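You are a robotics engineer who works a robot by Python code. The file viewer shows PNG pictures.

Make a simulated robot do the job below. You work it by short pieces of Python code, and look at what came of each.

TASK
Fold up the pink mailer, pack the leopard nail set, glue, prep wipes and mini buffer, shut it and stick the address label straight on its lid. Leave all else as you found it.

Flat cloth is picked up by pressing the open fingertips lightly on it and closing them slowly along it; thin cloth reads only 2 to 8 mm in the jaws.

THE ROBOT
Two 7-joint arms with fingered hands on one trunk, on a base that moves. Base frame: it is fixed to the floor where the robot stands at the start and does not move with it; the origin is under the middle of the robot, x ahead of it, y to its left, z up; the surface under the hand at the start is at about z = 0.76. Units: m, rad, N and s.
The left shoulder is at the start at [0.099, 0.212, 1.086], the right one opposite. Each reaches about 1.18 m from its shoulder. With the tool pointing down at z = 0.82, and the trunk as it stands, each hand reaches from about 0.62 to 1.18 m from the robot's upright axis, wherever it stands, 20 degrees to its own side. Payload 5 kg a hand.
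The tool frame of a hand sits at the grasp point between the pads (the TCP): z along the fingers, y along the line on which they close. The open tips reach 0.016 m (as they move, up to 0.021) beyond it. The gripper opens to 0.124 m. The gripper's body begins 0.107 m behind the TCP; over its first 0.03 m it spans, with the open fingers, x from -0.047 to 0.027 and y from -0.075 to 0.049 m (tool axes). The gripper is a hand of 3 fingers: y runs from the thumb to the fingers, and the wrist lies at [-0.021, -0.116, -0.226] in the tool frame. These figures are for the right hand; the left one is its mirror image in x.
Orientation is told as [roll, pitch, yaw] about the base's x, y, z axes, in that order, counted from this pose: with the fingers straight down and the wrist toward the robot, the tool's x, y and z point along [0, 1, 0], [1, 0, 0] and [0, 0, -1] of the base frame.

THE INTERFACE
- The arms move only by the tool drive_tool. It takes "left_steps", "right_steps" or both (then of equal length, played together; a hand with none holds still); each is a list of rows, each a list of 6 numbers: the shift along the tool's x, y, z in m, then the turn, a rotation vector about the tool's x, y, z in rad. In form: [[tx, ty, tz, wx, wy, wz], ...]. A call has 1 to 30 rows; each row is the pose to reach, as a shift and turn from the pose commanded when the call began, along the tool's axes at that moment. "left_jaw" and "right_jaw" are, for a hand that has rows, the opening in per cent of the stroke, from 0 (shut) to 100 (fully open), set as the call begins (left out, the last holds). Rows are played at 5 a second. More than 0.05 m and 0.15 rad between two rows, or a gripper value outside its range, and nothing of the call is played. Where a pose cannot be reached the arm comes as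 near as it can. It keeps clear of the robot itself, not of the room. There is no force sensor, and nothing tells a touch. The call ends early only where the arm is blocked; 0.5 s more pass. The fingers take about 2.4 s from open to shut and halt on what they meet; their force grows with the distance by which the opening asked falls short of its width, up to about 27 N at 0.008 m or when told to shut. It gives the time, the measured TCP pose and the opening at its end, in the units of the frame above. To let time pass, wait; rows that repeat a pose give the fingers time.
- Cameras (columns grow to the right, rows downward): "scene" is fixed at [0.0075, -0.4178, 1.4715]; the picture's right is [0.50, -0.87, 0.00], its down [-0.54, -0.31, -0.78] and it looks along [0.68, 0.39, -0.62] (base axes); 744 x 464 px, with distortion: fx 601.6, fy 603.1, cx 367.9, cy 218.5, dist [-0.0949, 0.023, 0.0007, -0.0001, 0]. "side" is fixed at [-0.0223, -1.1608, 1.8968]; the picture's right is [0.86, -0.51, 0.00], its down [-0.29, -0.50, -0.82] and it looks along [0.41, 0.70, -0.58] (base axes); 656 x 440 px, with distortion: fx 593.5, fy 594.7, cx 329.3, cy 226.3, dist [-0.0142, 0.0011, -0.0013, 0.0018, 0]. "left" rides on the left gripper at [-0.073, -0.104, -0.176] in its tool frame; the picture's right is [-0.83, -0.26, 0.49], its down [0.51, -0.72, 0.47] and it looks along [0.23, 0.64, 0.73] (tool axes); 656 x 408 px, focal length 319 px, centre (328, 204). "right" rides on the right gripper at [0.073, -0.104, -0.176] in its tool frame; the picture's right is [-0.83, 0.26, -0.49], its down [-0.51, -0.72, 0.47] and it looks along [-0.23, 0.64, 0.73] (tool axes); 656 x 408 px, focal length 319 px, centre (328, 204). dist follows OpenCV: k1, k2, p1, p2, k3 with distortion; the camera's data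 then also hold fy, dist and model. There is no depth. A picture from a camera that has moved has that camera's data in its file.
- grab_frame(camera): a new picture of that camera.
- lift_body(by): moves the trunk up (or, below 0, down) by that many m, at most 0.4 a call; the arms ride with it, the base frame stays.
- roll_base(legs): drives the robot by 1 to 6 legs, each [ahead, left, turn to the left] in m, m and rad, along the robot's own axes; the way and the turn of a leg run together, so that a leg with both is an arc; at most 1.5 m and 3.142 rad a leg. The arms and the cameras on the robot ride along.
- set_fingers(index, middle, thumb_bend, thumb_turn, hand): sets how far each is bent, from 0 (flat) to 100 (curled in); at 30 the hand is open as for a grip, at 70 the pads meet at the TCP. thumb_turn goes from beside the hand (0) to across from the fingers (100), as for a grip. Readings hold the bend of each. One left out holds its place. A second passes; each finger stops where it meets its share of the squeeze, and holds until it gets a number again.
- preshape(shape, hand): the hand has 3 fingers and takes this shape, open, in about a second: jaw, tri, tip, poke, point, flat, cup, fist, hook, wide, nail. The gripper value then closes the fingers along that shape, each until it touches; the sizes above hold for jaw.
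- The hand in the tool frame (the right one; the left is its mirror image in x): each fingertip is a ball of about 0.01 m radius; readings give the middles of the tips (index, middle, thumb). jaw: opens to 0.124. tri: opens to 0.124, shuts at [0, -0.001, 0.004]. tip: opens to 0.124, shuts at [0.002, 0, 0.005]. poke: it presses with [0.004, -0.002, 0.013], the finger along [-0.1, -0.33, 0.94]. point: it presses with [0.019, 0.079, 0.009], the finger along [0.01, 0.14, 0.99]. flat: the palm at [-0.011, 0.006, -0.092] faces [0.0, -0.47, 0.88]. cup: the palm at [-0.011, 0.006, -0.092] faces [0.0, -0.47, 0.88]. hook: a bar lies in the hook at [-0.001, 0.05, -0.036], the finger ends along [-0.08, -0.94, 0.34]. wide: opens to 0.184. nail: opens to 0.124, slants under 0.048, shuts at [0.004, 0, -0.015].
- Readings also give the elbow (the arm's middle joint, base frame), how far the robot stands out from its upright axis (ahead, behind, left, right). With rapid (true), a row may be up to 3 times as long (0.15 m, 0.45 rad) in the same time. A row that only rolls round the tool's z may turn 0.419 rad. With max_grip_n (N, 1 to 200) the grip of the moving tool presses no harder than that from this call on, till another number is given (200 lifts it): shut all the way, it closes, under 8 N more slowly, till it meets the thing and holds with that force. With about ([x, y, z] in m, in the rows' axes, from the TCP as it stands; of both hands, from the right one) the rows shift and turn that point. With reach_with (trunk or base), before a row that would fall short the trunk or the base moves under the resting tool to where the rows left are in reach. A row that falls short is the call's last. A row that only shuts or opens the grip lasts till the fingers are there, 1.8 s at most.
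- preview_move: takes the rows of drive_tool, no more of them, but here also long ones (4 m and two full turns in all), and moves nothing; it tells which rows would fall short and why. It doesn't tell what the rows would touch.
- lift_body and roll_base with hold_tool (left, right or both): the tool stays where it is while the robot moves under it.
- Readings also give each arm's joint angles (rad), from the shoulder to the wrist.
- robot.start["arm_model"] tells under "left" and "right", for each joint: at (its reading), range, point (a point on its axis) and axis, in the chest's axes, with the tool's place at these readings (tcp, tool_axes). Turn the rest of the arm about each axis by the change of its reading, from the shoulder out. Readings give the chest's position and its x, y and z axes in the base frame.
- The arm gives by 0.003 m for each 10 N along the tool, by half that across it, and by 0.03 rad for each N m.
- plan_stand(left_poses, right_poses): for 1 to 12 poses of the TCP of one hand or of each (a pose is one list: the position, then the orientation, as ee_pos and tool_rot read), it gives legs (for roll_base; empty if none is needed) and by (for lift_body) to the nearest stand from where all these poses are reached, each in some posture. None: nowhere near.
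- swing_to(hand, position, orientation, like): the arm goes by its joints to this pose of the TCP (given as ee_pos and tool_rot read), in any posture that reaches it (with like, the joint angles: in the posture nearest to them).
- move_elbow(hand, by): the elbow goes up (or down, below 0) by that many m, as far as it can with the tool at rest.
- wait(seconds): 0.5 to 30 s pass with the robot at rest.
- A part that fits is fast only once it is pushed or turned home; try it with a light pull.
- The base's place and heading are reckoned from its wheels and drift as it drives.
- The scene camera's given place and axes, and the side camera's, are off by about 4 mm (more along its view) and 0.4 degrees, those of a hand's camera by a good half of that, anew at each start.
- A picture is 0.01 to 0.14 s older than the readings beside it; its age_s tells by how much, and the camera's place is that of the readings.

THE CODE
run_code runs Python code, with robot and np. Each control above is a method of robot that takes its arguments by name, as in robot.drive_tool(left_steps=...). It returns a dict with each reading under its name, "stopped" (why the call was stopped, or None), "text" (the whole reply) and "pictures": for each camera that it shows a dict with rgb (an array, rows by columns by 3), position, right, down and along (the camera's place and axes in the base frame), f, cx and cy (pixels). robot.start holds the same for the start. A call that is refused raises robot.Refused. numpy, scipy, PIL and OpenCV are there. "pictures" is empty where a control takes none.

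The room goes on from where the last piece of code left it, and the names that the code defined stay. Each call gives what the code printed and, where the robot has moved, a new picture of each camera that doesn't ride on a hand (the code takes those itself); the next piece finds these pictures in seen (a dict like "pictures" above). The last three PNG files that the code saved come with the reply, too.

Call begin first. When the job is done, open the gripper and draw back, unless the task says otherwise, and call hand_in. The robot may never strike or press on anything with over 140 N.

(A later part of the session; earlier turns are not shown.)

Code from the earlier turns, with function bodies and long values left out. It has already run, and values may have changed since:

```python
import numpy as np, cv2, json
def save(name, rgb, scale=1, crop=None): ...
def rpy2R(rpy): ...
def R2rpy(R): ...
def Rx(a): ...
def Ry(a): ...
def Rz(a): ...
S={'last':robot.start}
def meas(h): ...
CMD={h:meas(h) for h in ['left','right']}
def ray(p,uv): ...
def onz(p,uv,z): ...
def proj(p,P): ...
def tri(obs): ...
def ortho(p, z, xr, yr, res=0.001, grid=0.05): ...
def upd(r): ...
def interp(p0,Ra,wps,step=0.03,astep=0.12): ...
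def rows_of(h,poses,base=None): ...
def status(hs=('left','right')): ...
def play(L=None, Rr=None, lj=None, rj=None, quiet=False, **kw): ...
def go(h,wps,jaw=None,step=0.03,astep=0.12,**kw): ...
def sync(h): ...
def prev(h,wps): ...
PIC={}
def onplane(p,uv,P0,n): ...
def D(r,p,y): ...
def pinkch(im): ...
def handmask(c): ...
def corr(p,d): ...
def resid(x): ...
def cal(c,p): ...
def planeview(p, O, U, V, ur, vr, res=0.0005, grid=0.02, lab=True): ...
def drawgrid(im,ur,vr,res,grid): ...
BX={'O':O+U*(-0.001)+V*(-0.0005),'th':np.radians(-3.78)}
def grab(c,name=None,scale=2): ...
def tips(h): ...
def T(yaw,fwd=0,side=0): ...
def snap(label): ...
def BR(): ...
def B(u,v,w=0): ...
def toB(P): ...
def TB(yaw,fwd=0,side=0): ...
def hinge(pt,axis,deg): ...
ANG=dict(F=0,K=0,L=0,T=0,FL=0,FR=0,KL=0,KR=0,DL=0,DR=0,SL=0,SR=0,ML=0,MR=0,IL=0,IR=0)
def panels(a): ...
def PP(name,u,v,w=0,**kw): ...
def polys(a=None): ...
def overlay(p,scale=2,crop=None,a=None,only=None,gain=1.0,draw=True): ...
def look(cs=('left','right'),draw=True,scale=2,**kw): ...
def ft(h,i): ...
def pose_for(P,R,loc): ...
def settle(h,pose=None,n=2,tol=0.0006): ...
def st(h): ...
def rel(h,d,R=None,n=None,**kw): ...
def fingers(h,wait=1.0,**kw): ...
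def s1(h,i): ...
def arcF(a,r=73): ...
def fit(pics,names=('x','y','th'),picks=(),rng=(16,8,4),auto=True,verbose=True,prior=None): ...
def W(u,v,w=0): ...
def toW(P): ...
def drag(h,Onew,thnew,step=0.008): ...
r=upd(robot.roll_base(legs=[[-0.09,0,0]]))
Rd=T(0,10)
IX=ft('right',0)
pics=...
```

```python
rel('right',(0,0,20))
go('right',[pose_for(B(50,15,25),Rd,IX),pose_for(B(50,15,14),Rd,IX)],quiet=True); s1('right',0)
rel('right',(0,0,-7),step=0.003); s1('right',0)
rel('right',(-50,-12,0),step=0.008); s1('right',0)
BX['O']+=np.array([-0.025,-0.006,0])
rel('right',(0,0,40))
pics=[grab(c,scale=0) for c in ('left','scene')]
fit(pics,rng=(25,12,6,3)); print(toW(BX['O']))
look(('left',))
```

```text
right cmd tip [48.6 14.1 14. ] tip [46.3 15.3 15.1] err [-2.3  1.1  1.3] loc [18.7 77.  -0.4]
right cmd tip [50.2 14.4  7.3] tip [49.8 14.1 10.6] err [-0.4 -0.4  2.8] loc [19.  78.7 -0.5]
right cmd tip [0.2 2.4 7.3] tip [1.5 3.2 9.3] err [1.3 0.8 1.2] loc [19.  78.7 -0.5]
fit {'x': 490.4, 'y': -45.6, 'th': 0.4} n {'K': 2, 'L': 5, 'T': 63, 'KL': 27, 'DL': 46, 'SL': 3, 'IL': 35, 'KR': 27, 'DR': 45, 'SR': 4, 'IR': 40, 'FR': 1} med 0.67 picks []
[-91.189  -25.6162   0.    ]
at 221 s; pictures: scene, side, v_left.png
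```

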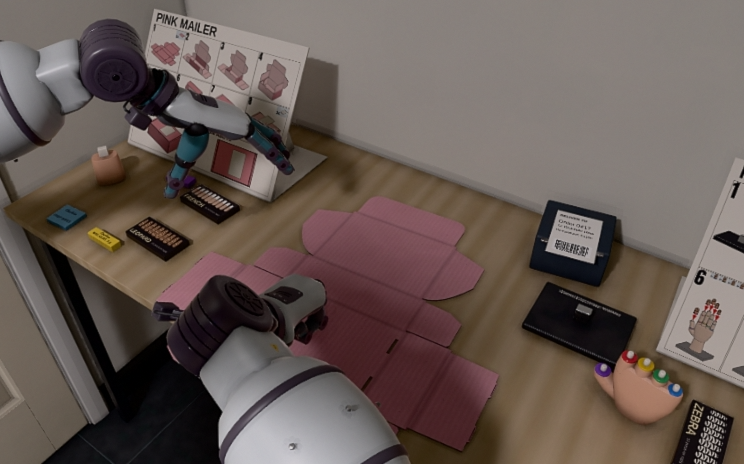

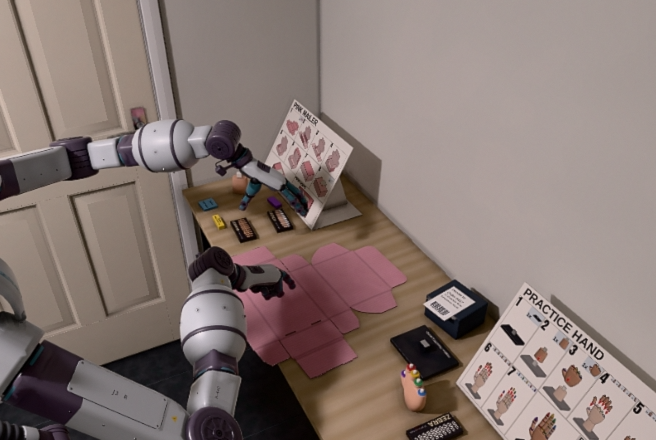

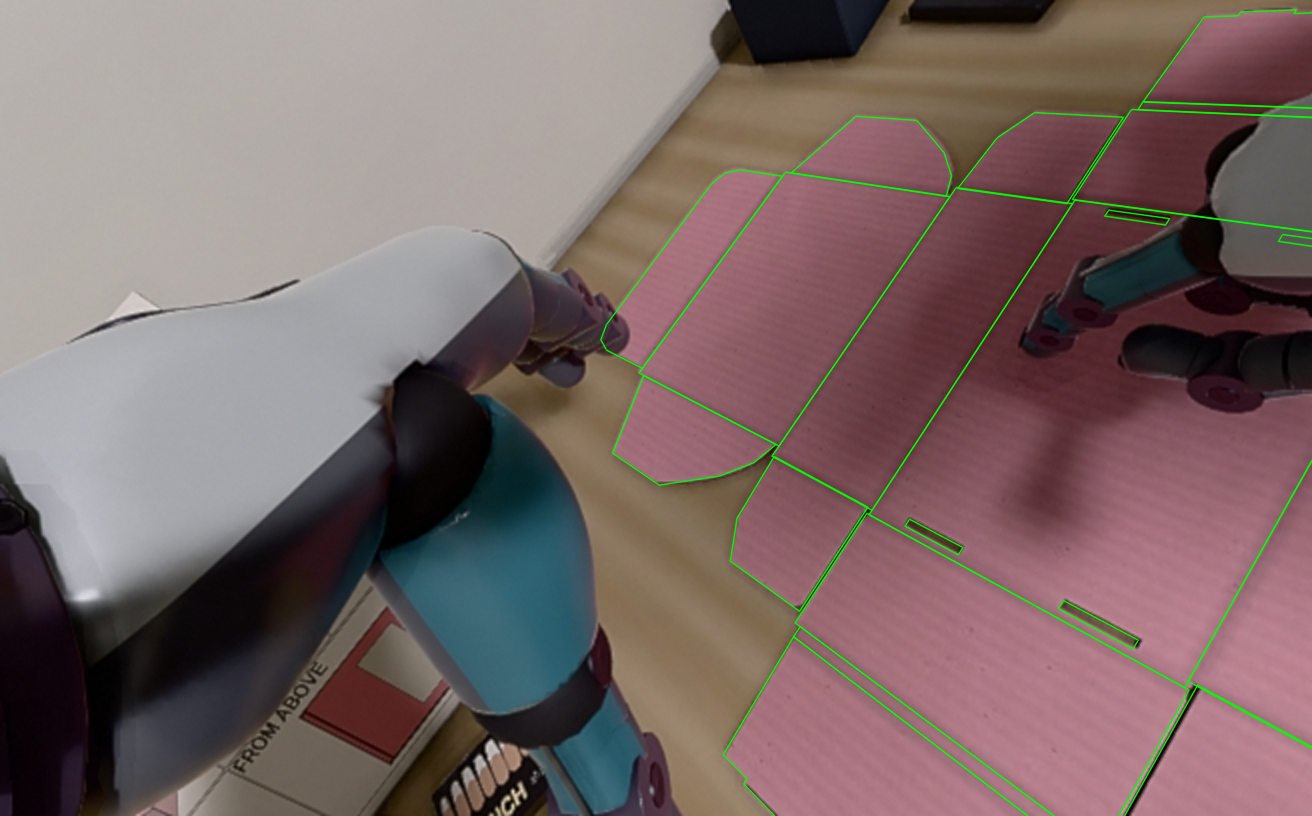

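```python
go('right',(B(-200,-150,110),TB(0,15)),quiet=True)
upd(robot.preshape(shape='nail',hand='right')); upd(robot.preshape(shape='jaw',hand='left'))
play(Rr=[CMD['right']]*4,rj=30,quiet=True)
fingers('right',2.0,index=0,middle=0)
go('left',[(B(30,60,90),TB(-75,0)),(B(30,50,28),TB(-75,0))],jaw=70,quiet=True); settle('left',tol=0.0015)
go('left',(B(30,50,16),TB(-75,0)),step=0.004,quiet=True); st('left')
Rf=TB(0,25); TH=ft('right',2)
go('right',[pose_for(B(-185,-85,40),Rf,TH),pose_for(B(-180,-85,-20),Rf,TH)],quiet=True); settle('right',tol=0.0015); st('right')
print(S['last']['right_joint angles'],S['last']['right_elbow'])
look(('left','right'))
```

```text
right bend [4.0, 24.0, 47.0, 100.0] loc [[15.7, 113.7, -25.8], [-15.0, 85.7, -8.7], [3.0, -29.6, -16.0]]
left tcpB [33.6 49.8 16.8] err [ 3.6 -0.2  0.8] ang [-0.2 -0.3 -0.5] tipsB [[38.2, -2.9, 11.8], [62.0, 2.0, 13.7], [19.2, 102.2, 12.8]] loc [[-8.8, 52.1, 5.2], [15.5, 53.3, 3.4], [-0.9, -54.4, 3.8]]
right tcpB [-145.5  -90.   -23.2] err [ 0.9 -2.  -1.2] ang [0.1 0.1 0.2] tipsB [[-51.5, -74.4, 54.8], [-37.3, -105.3, 54.3], [-179.1, -87.1, -21.2]] loc [[15.4, 118.2, -31.1], [-15.6, 130.8, -24.7], [3.0, -29.6, -16.0]]
[1.0, 0.742, -1.244, 2.145, -0.34, -1.302, 1.408] [-0.008, -0.5754, 0.9159]
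at 239 s; pictures: scene, side, v_left.png, v_right.png
```

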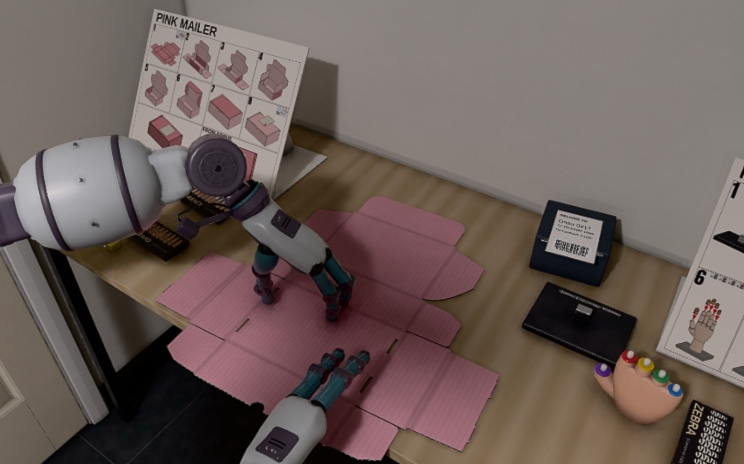

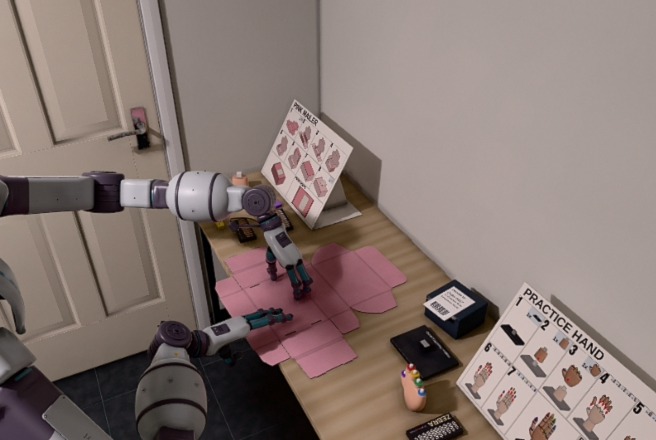

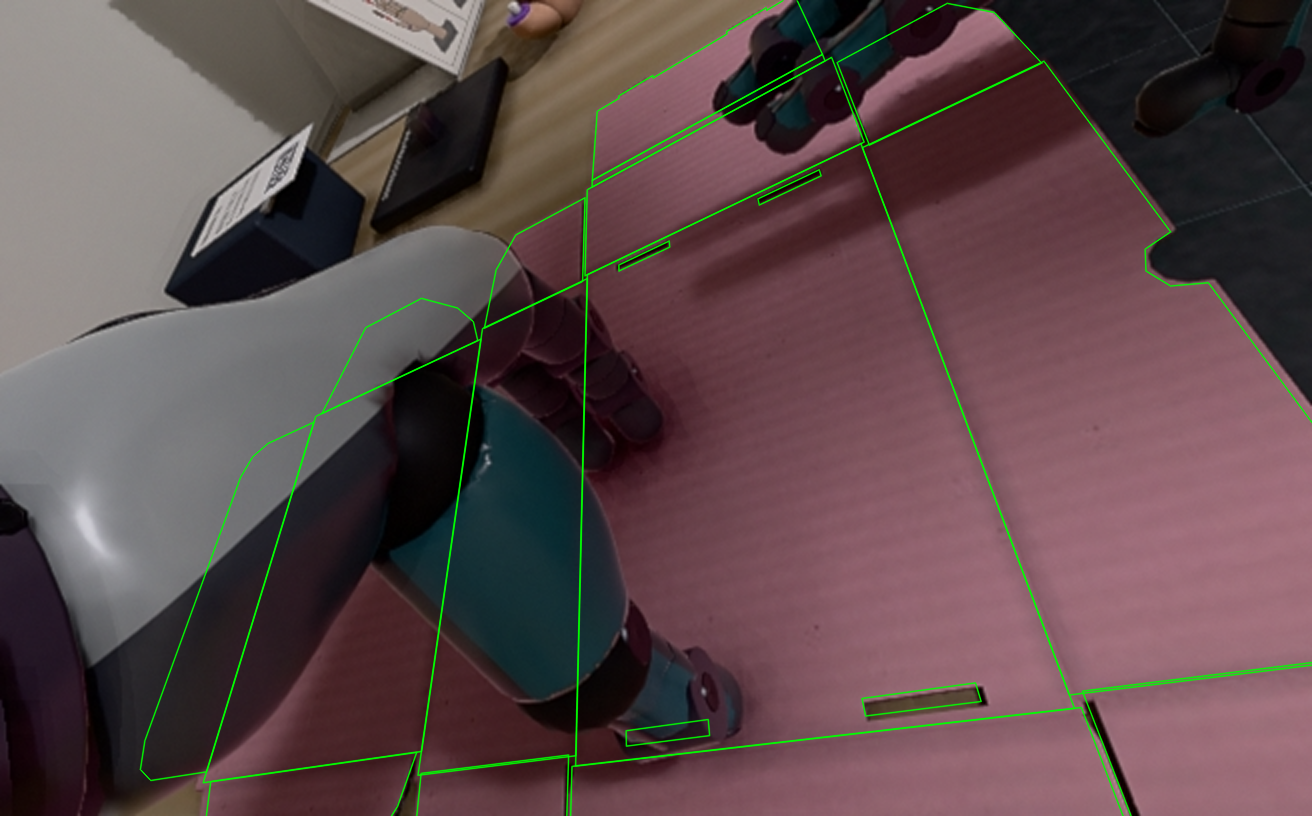

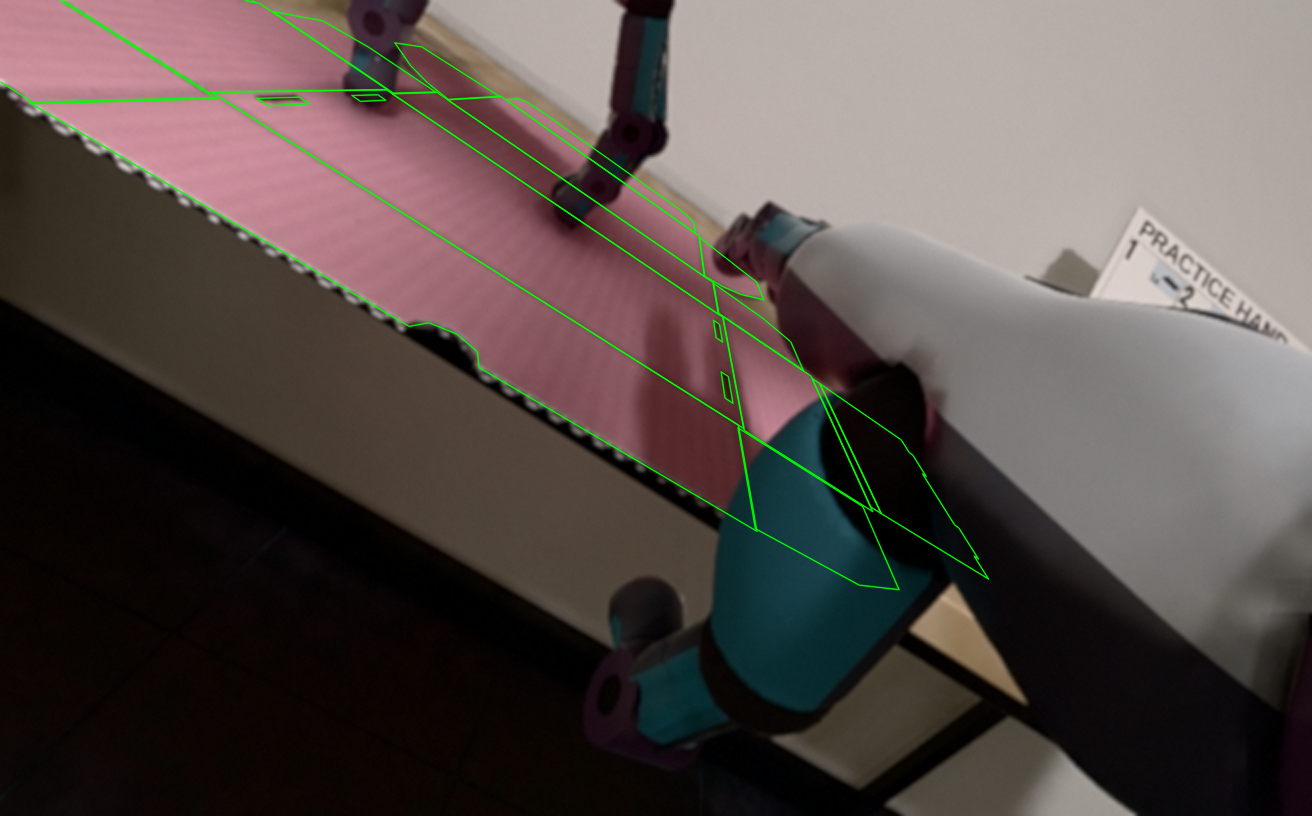

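```python
rel('left',(0,0,-1.5))
def ballF(a,r=60,off=11.5,v=-85):
    a=np.radians(a); return B(-74-r*np.cos(a)-off*np.sin(a),v,r*np.sin(a)-off*np.cos(a))
def arc(h,fn,angs,R,loc,**kw):
    P=[pose_for(fn(a),R(a) if callable(R) else R,loc) for a in angs]
    return go(h,P,quiet=True,**kw)
go('right',pose_for(B(-134,-85,-17),Rf,TH),step=0.012,quiet=True)
arc('right',ballF,np.arange(0,61,5),Rf,TH); s1('right',2)
ANG['F']=60
p1=grab('left',scale=0); i1=overlay(p1,2,(300,0,656,408))
arc('right',ballF,np.arange(55,14,-10),Rf,TH); s1('right',2)
upd(robot.wait(seconds=1))
p2=grab('left',scale=0); ANG['F']=40; i2=overlay(p2,2,(300,0,656,408))
save('z.png',np.hstack([i1,i2])); look(('scene',))
```

```text
right cmd tip [-117.8  -88.6   43.2] tip [-117.4  -90.5   41.4] err [ 0.4 -1.6 -1.6] loc [ -0.6 -34.4 -14.9]
right cmd tip [-134.8  -86.9    4.5] tip [-133.   -88.3    3. ] err [ 1.8 -1.3 -1.4] loc [  1.1 -29.4 -16. ]
at 247 s; pictures: scene, side, z.png, v_scene.png
```

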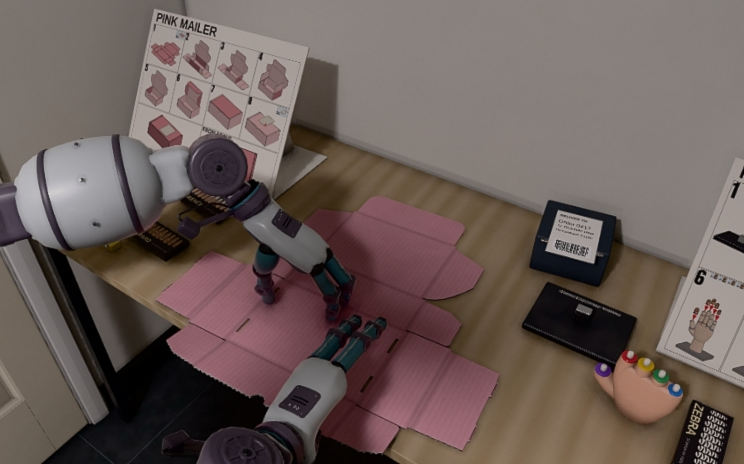

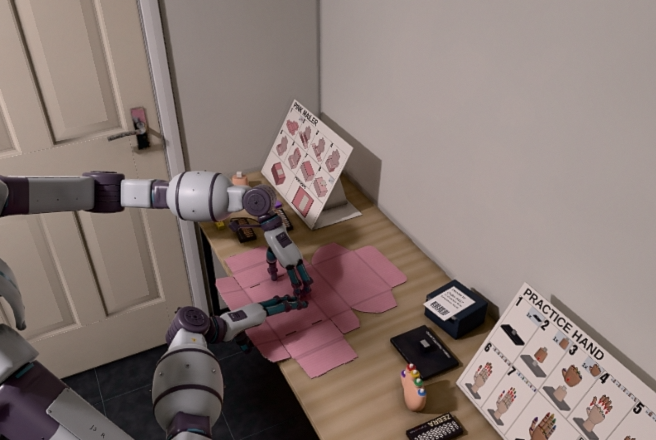

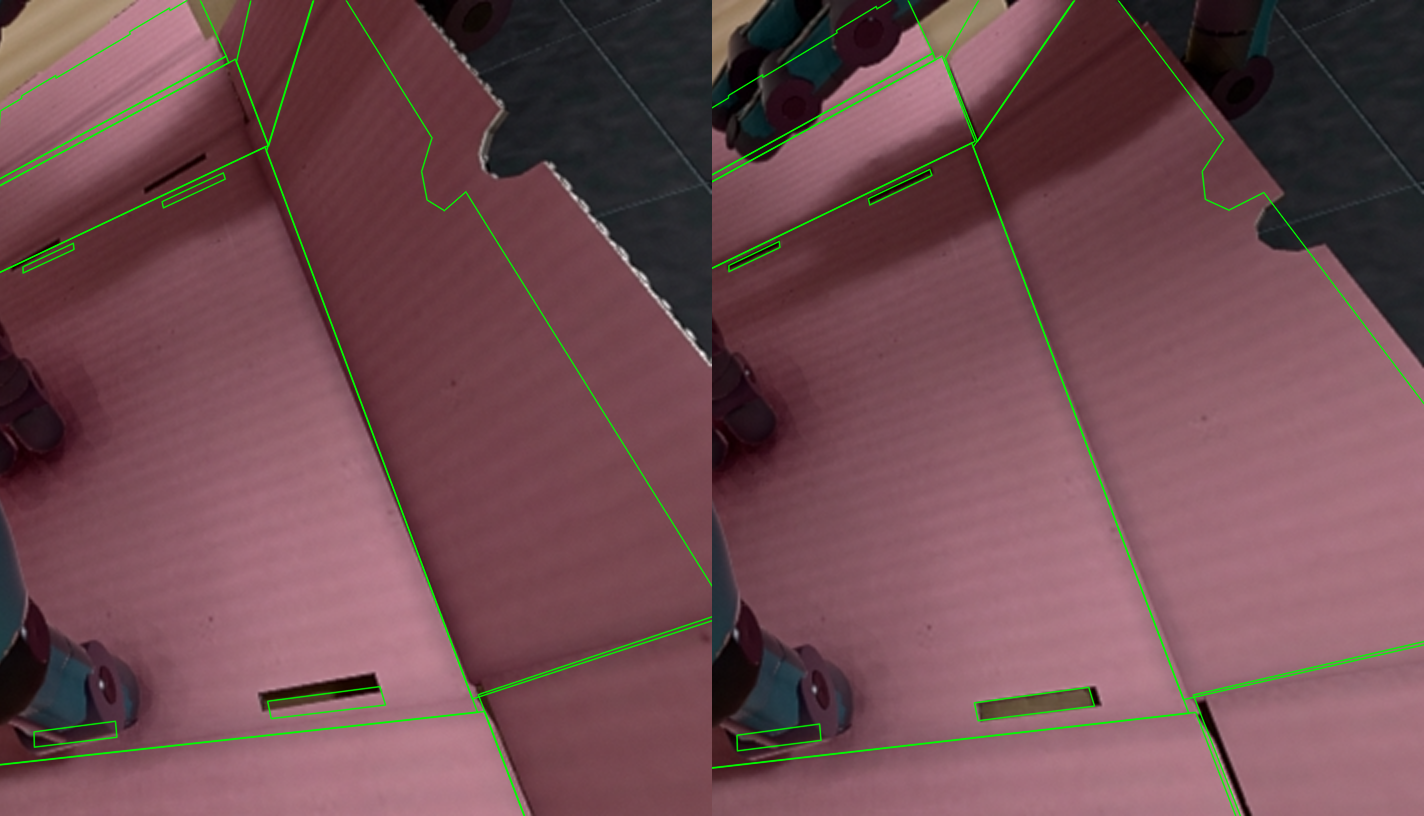

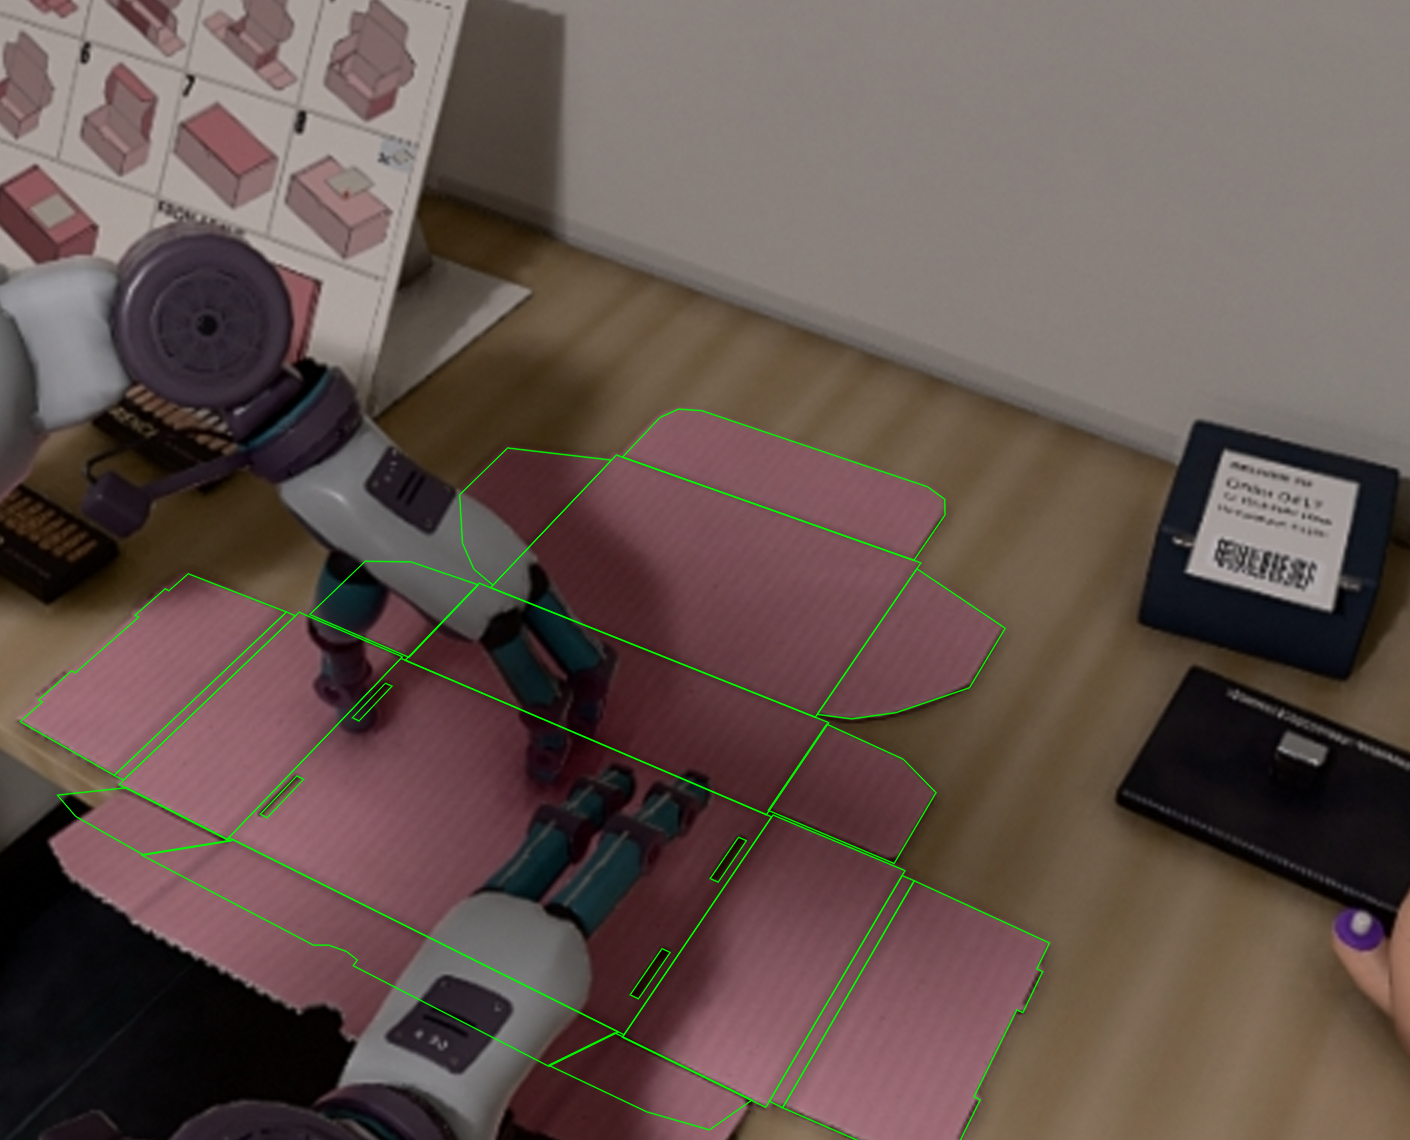

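```python
go('right',[pose_for(B(-140,-85,-17),Rf,TH),pose_for(B(-185,-85,-17),Rf,TH)],step=0.012,quiet=True)
ANG['F']=10
pics=[grab(c,scale=0) for c in ('left','scene')]
fit(pics,('x','y','th'))
look(('left','right'))
```

```text
fit {'x': 490.7, 'y': -46.4, 'th': 0.5} n {'T': 38, 'KL': 1, 'DL': 17, 'KR': 20, 'SR': 4, 'IR': 52, 'L': 3, 'FL': 2, 'SL': 1, 'IL': 32, 'FR': 7, 'DR': 23} med 0.35 picks []
at 249 s; pictures: scene, side, v_left.png, v_right.png
```

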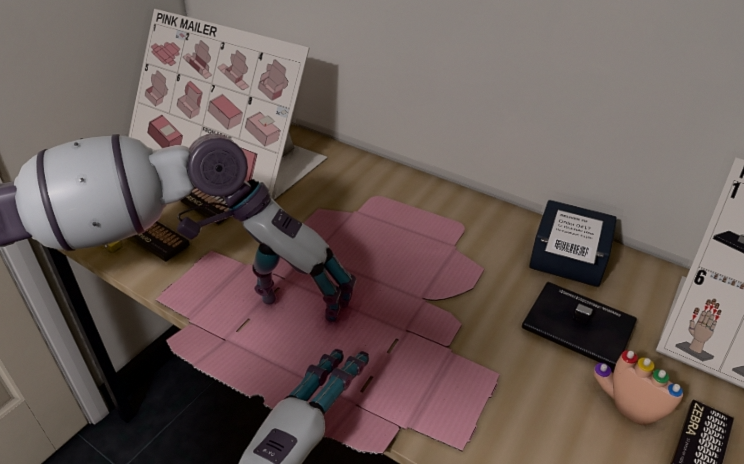

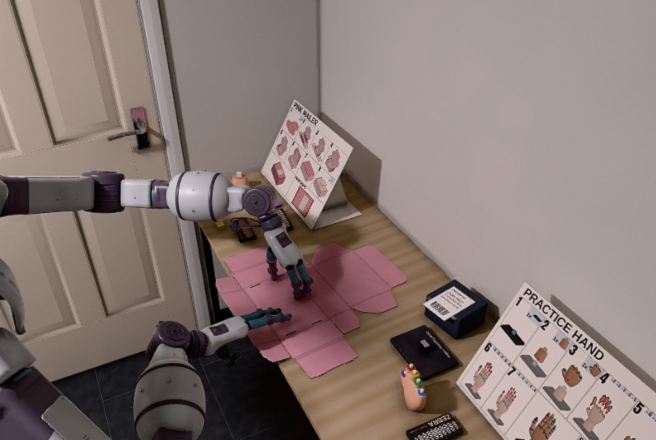

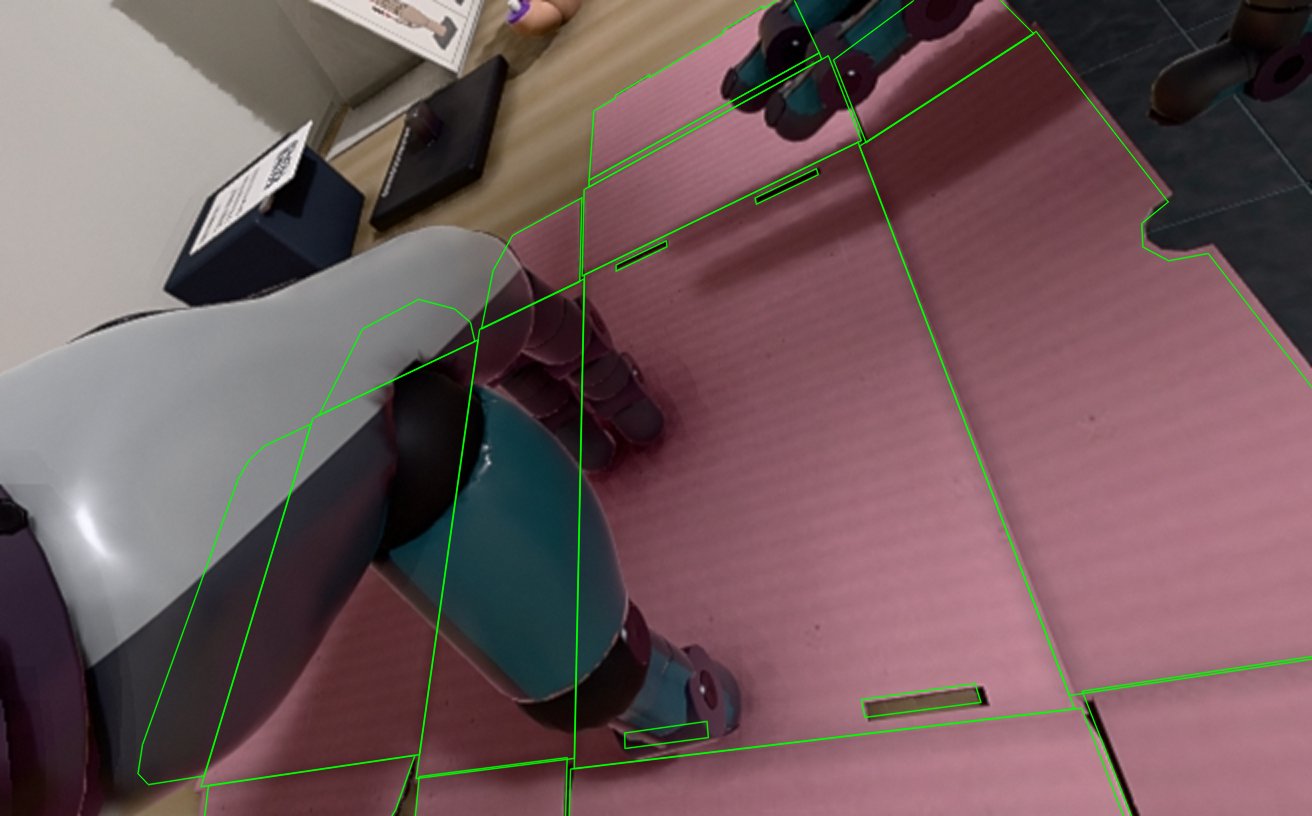

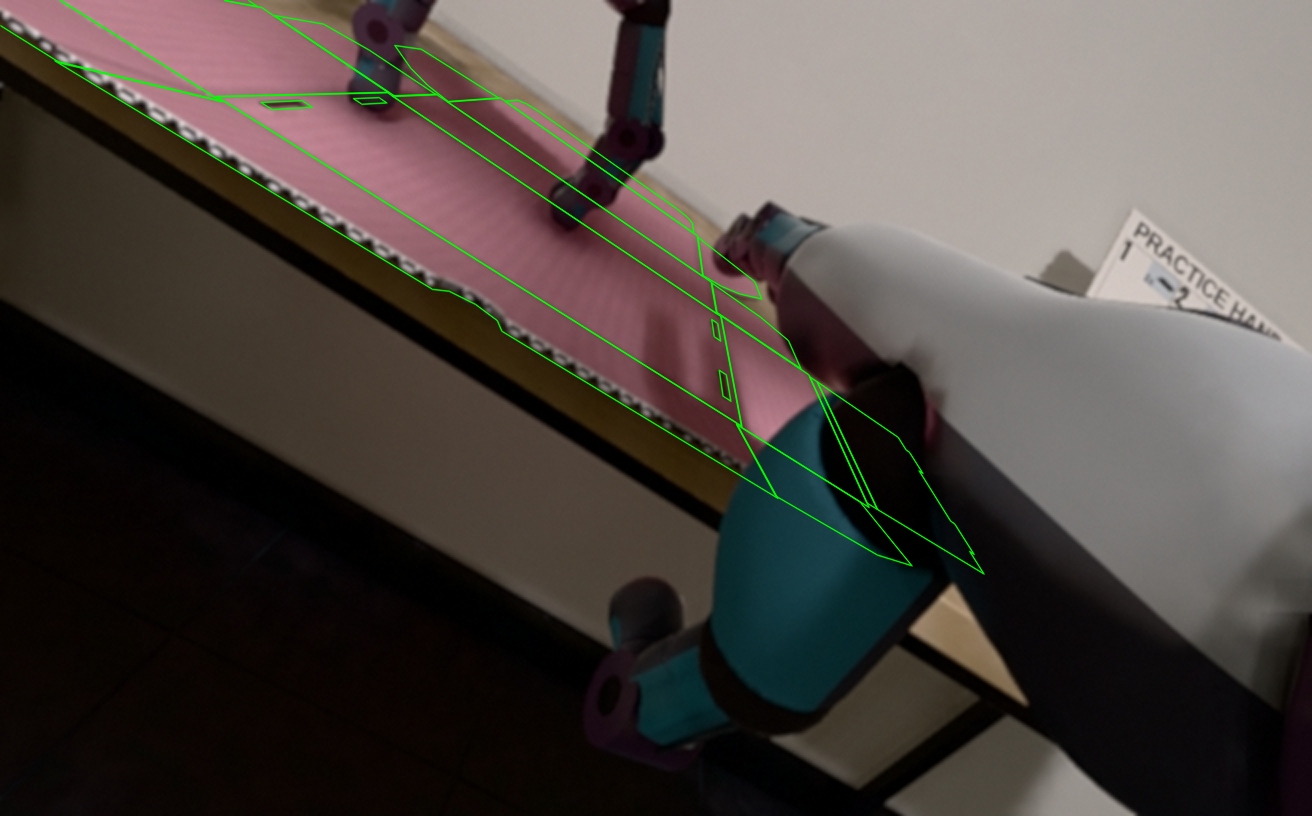

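```python
ANG['F']=12
rel('left',(0,0,15)); go('left',(B(-15,50,26),TB(-80,0)),quiet=True); settle('left',tol=0.0015)
go('left',(B(-15,50,14),TB(-80,0)),step=0.004,quiet=True); st('left')
Rf=TB(-12,25); vF=-62
bF=lambda a: ballF(a,60,11.5,vF)
go('right',[pose_for(B(-175,vF,-12),Rf,TH),pose_for(B(-135,vF,-12),Rf,TH)],step=0.012,quiet=True)
arc('right',bF,np.arange(5,101,5),Rf,TH); s1('right',2)
ANG['F']=100
p1=grab('left',scale=0); i1=overlay(p1,2,(300,0,656,408))
arc('right',bF,np.arange(95,29,-10),Rf,TH); s1('right',2)
upd(robot.wait(seconds=1))
p2=grab('left',scale=0); ANG['F']=60; i2=overlay(p2,2,(300,0,656,408))
save('z.png',np.hstack([i1,i2])); look(('scene',))
```

```text
left tcpB [-14.3  48.3  17.2] err [ 0.7 -1.7  3.2] ang [-0.5 -0.2  0.3] tipsB [[-13.7, -5.3, 12.8], [10.7, -0.3, 12.6], [-24.2, 101.2, 12.8]] loc [[-9.0, 52.8, 4.9], [15.9, 52.2, 5.1], [-0.3, -53.9, 3.9]]
right cmd tip [-77.2 -63.2  58.7] tip [-77.4 -66.1  56.8] err [-0.2 -2.6 -2. ] loc [  1.4 -32.4 -14.7]
right cmd tip [-130.3  -63.    24.8] tip [-130.   -64.7   20.7] err [ 0.4 -1.5 -4.1] loc [  1.9 -30.  -16. ]
at 261 s; pictures: scene, side, z.png, v_scene.png
```

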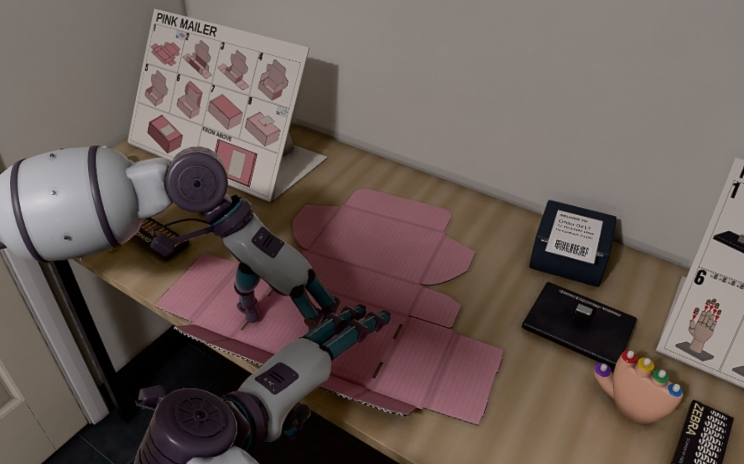

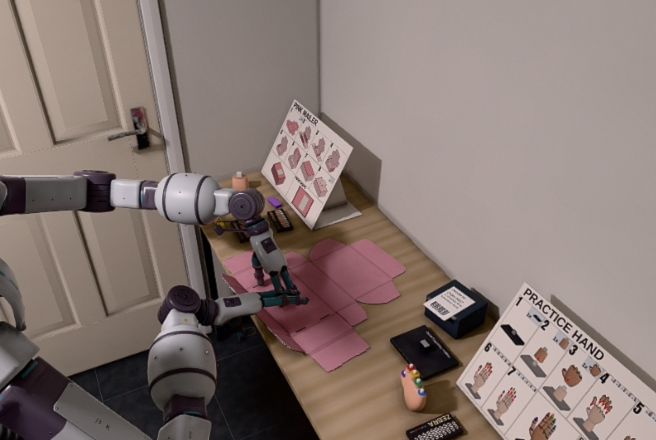

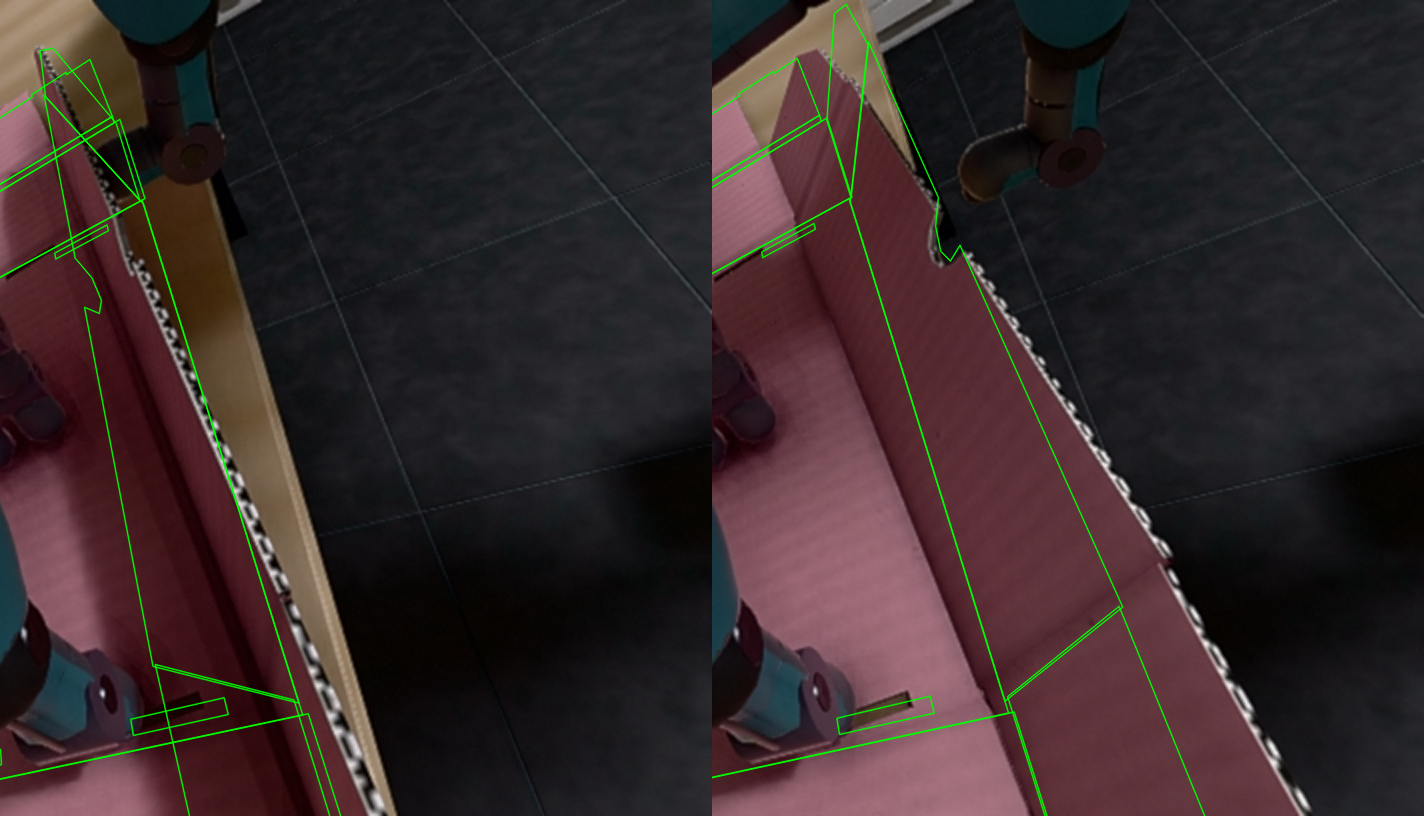

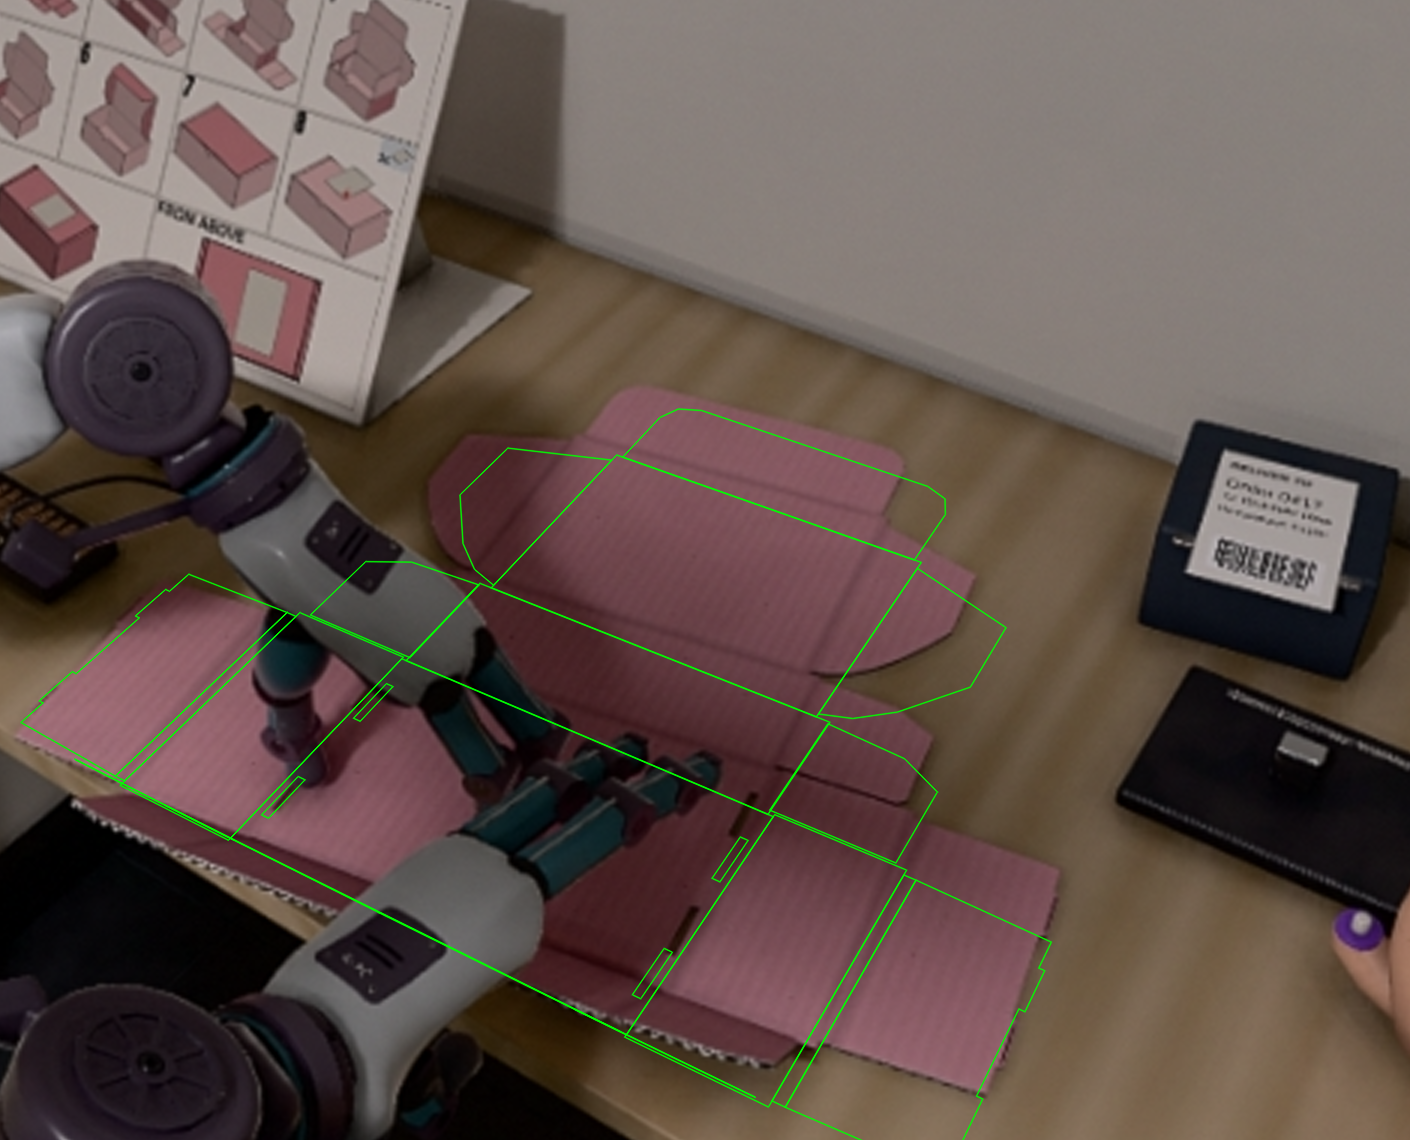

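```python
ANG['F']=48; BX['th']+=np.radians(5); BX['O']+=np.array([0.01,0,0])
pics=[grab(c,scale=0) for c in ('left','scene','side')]
fit(pics,('x','y','th'),rng=(25,12,6,3))
pl_=PIC['left']
fit([],('F',),picks=[(pl_,'F',(-147,11),((968-712)/2+300,255/2)),(pl_,'F',(-147,112),((1166-712)/2+300,562/2))],auto=False)
rel('left',(0,0,15)); go('left',(B(22,30,28),TB(-80,0)),jaw=90,quiet=True); settle('left',tol=0.0015)
go('left',(B(22,30,10),TB(-80,0)),step=0.004,quiet=True); st('left')
look(('left','right'))
```

```text
fit {'x': 507.2, 'y': -44.3, 'th': 6.6} n {'F': 27, 'FL': 2, 'FR': 28, 'IR': 83, 'K': 2, 'L': 4, 'T': 71, 'DL': 45, 'SL': 1, 'IL': 46, 'KR': 25, 'DR': 45, 'SR': 5, 'KL': 11} med 0.63 picks []
fit {'F': 41.8} n {} med 5.22 picks [-0.2 -3.3  0.2 -8.1]
left tcpB [23.  29.6 17.3] err [ 1.  -0.4  7.3] ang [-0.7 -0.8 -0.1] tipsB [[25.8, -36.1, 12.9], [49.1, -31.2, 14.9], [11.7, 93.7, 12.1]] loc [[-8.7, 65.2, 5.4], [15.1, 64.4, 3.6], [-0.2, -65.1, 4.2]]
at 265 s; pictures: scene, side, v_left.png, v_right.png
```

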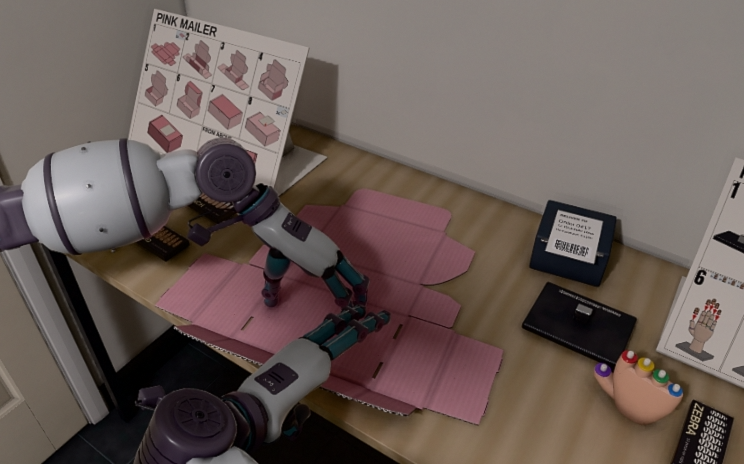

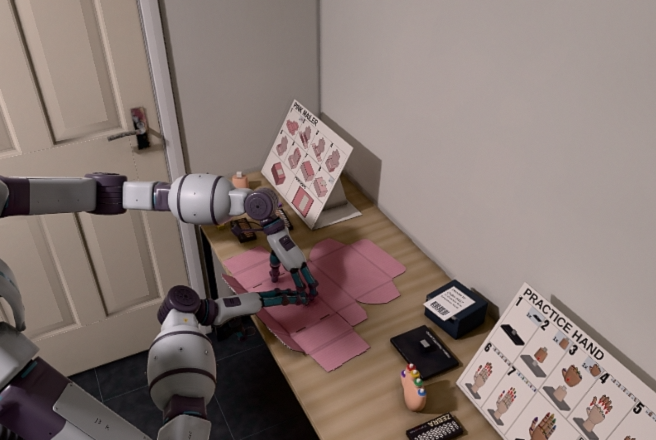

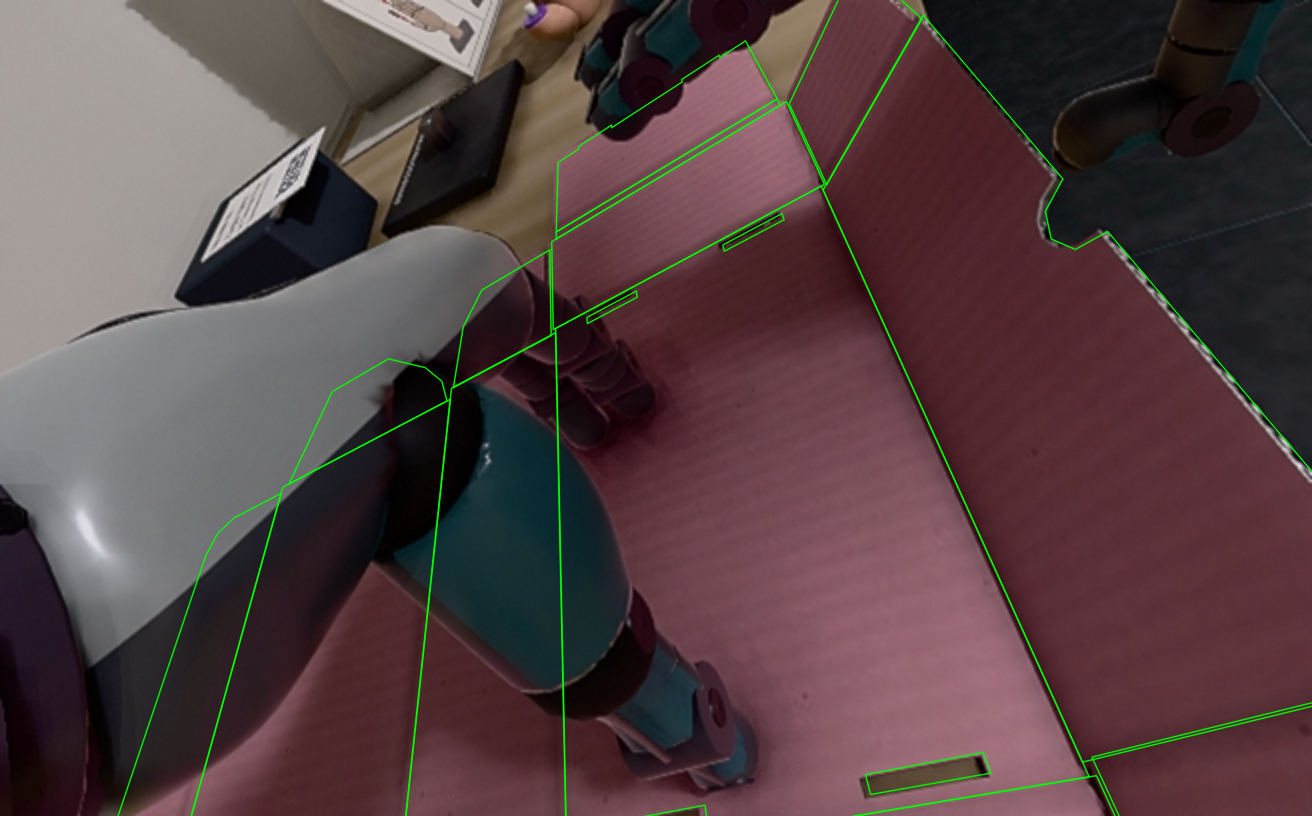

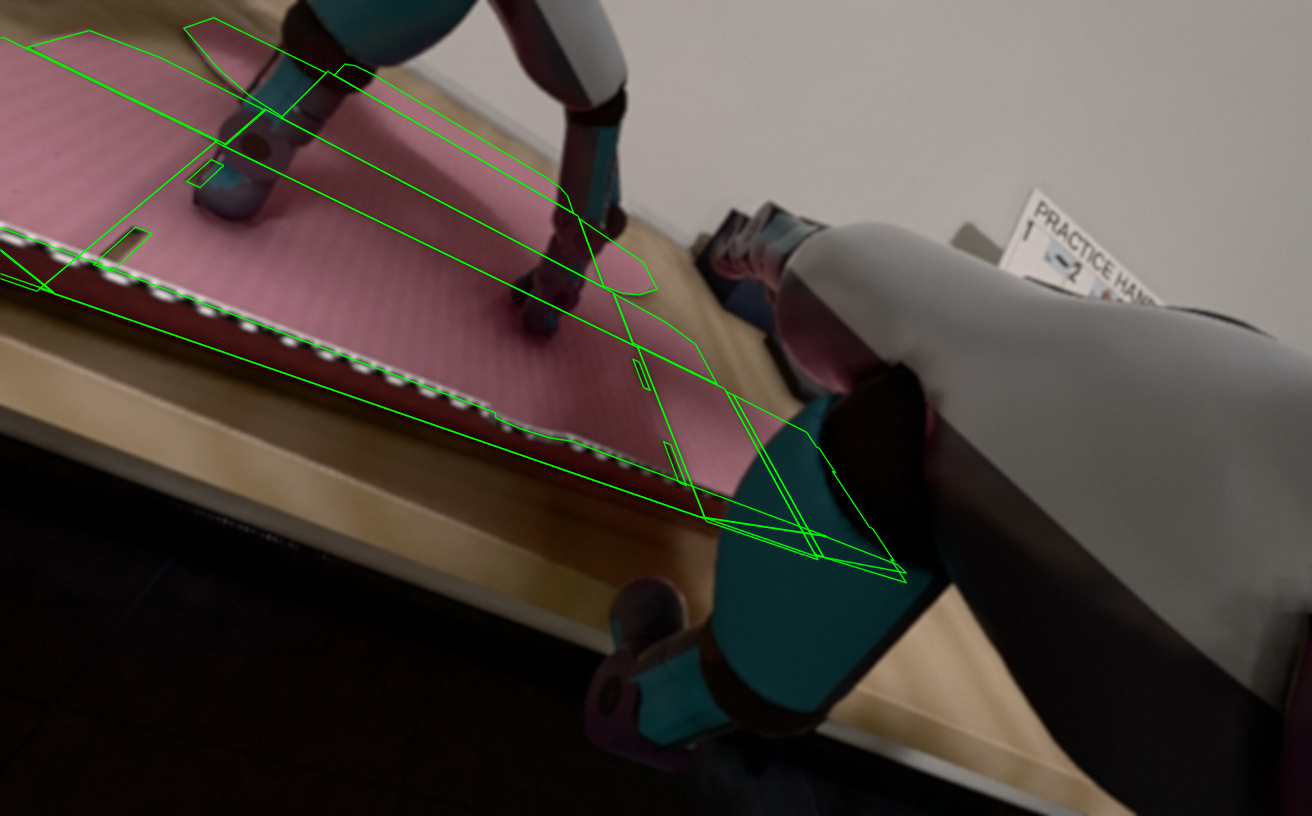

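```python
Rf=TB(-18,25); vF=-70
bF=lambda a: ballF(a,61,12.5,vF)
go('right',[pose_for(bF(30),Rf,TH)],step=0.012,quiet=True)
arc('right',bF,np.arange(35,111,5),Rf,TH); s1('right',2)
ANG['F']=105
pics=[grab(c,scale=0) for c in ('left','scene','side')]
fit(pics,('x','y','th'),rng=(12,6,3))
look(('left','right'))
```

```text
right cmd tip [-67.8 -71.5  60.6] tip [-68.8 -72.4  58.7] err [-0.9 -0.6 -2. ] loc [  0.7 -32.1 -16.1]
fit {'x': 511.7, 'y': -46.7, 'th': 8.6} n {'base': 48, 'F': 49, 'FR': 21, 'KR': 26, 'SR': 22, 'IR': 95, 'L': 5, 'T': 71, 'FL': 1, 'KL': 6, 'DL': 34, 'SL': 3, 'IL': 52, 'DR': 44, 'K': 1} med 0.74 picks []
at 270 s; pictures: scene, side, v_left.png, v_right.png
```

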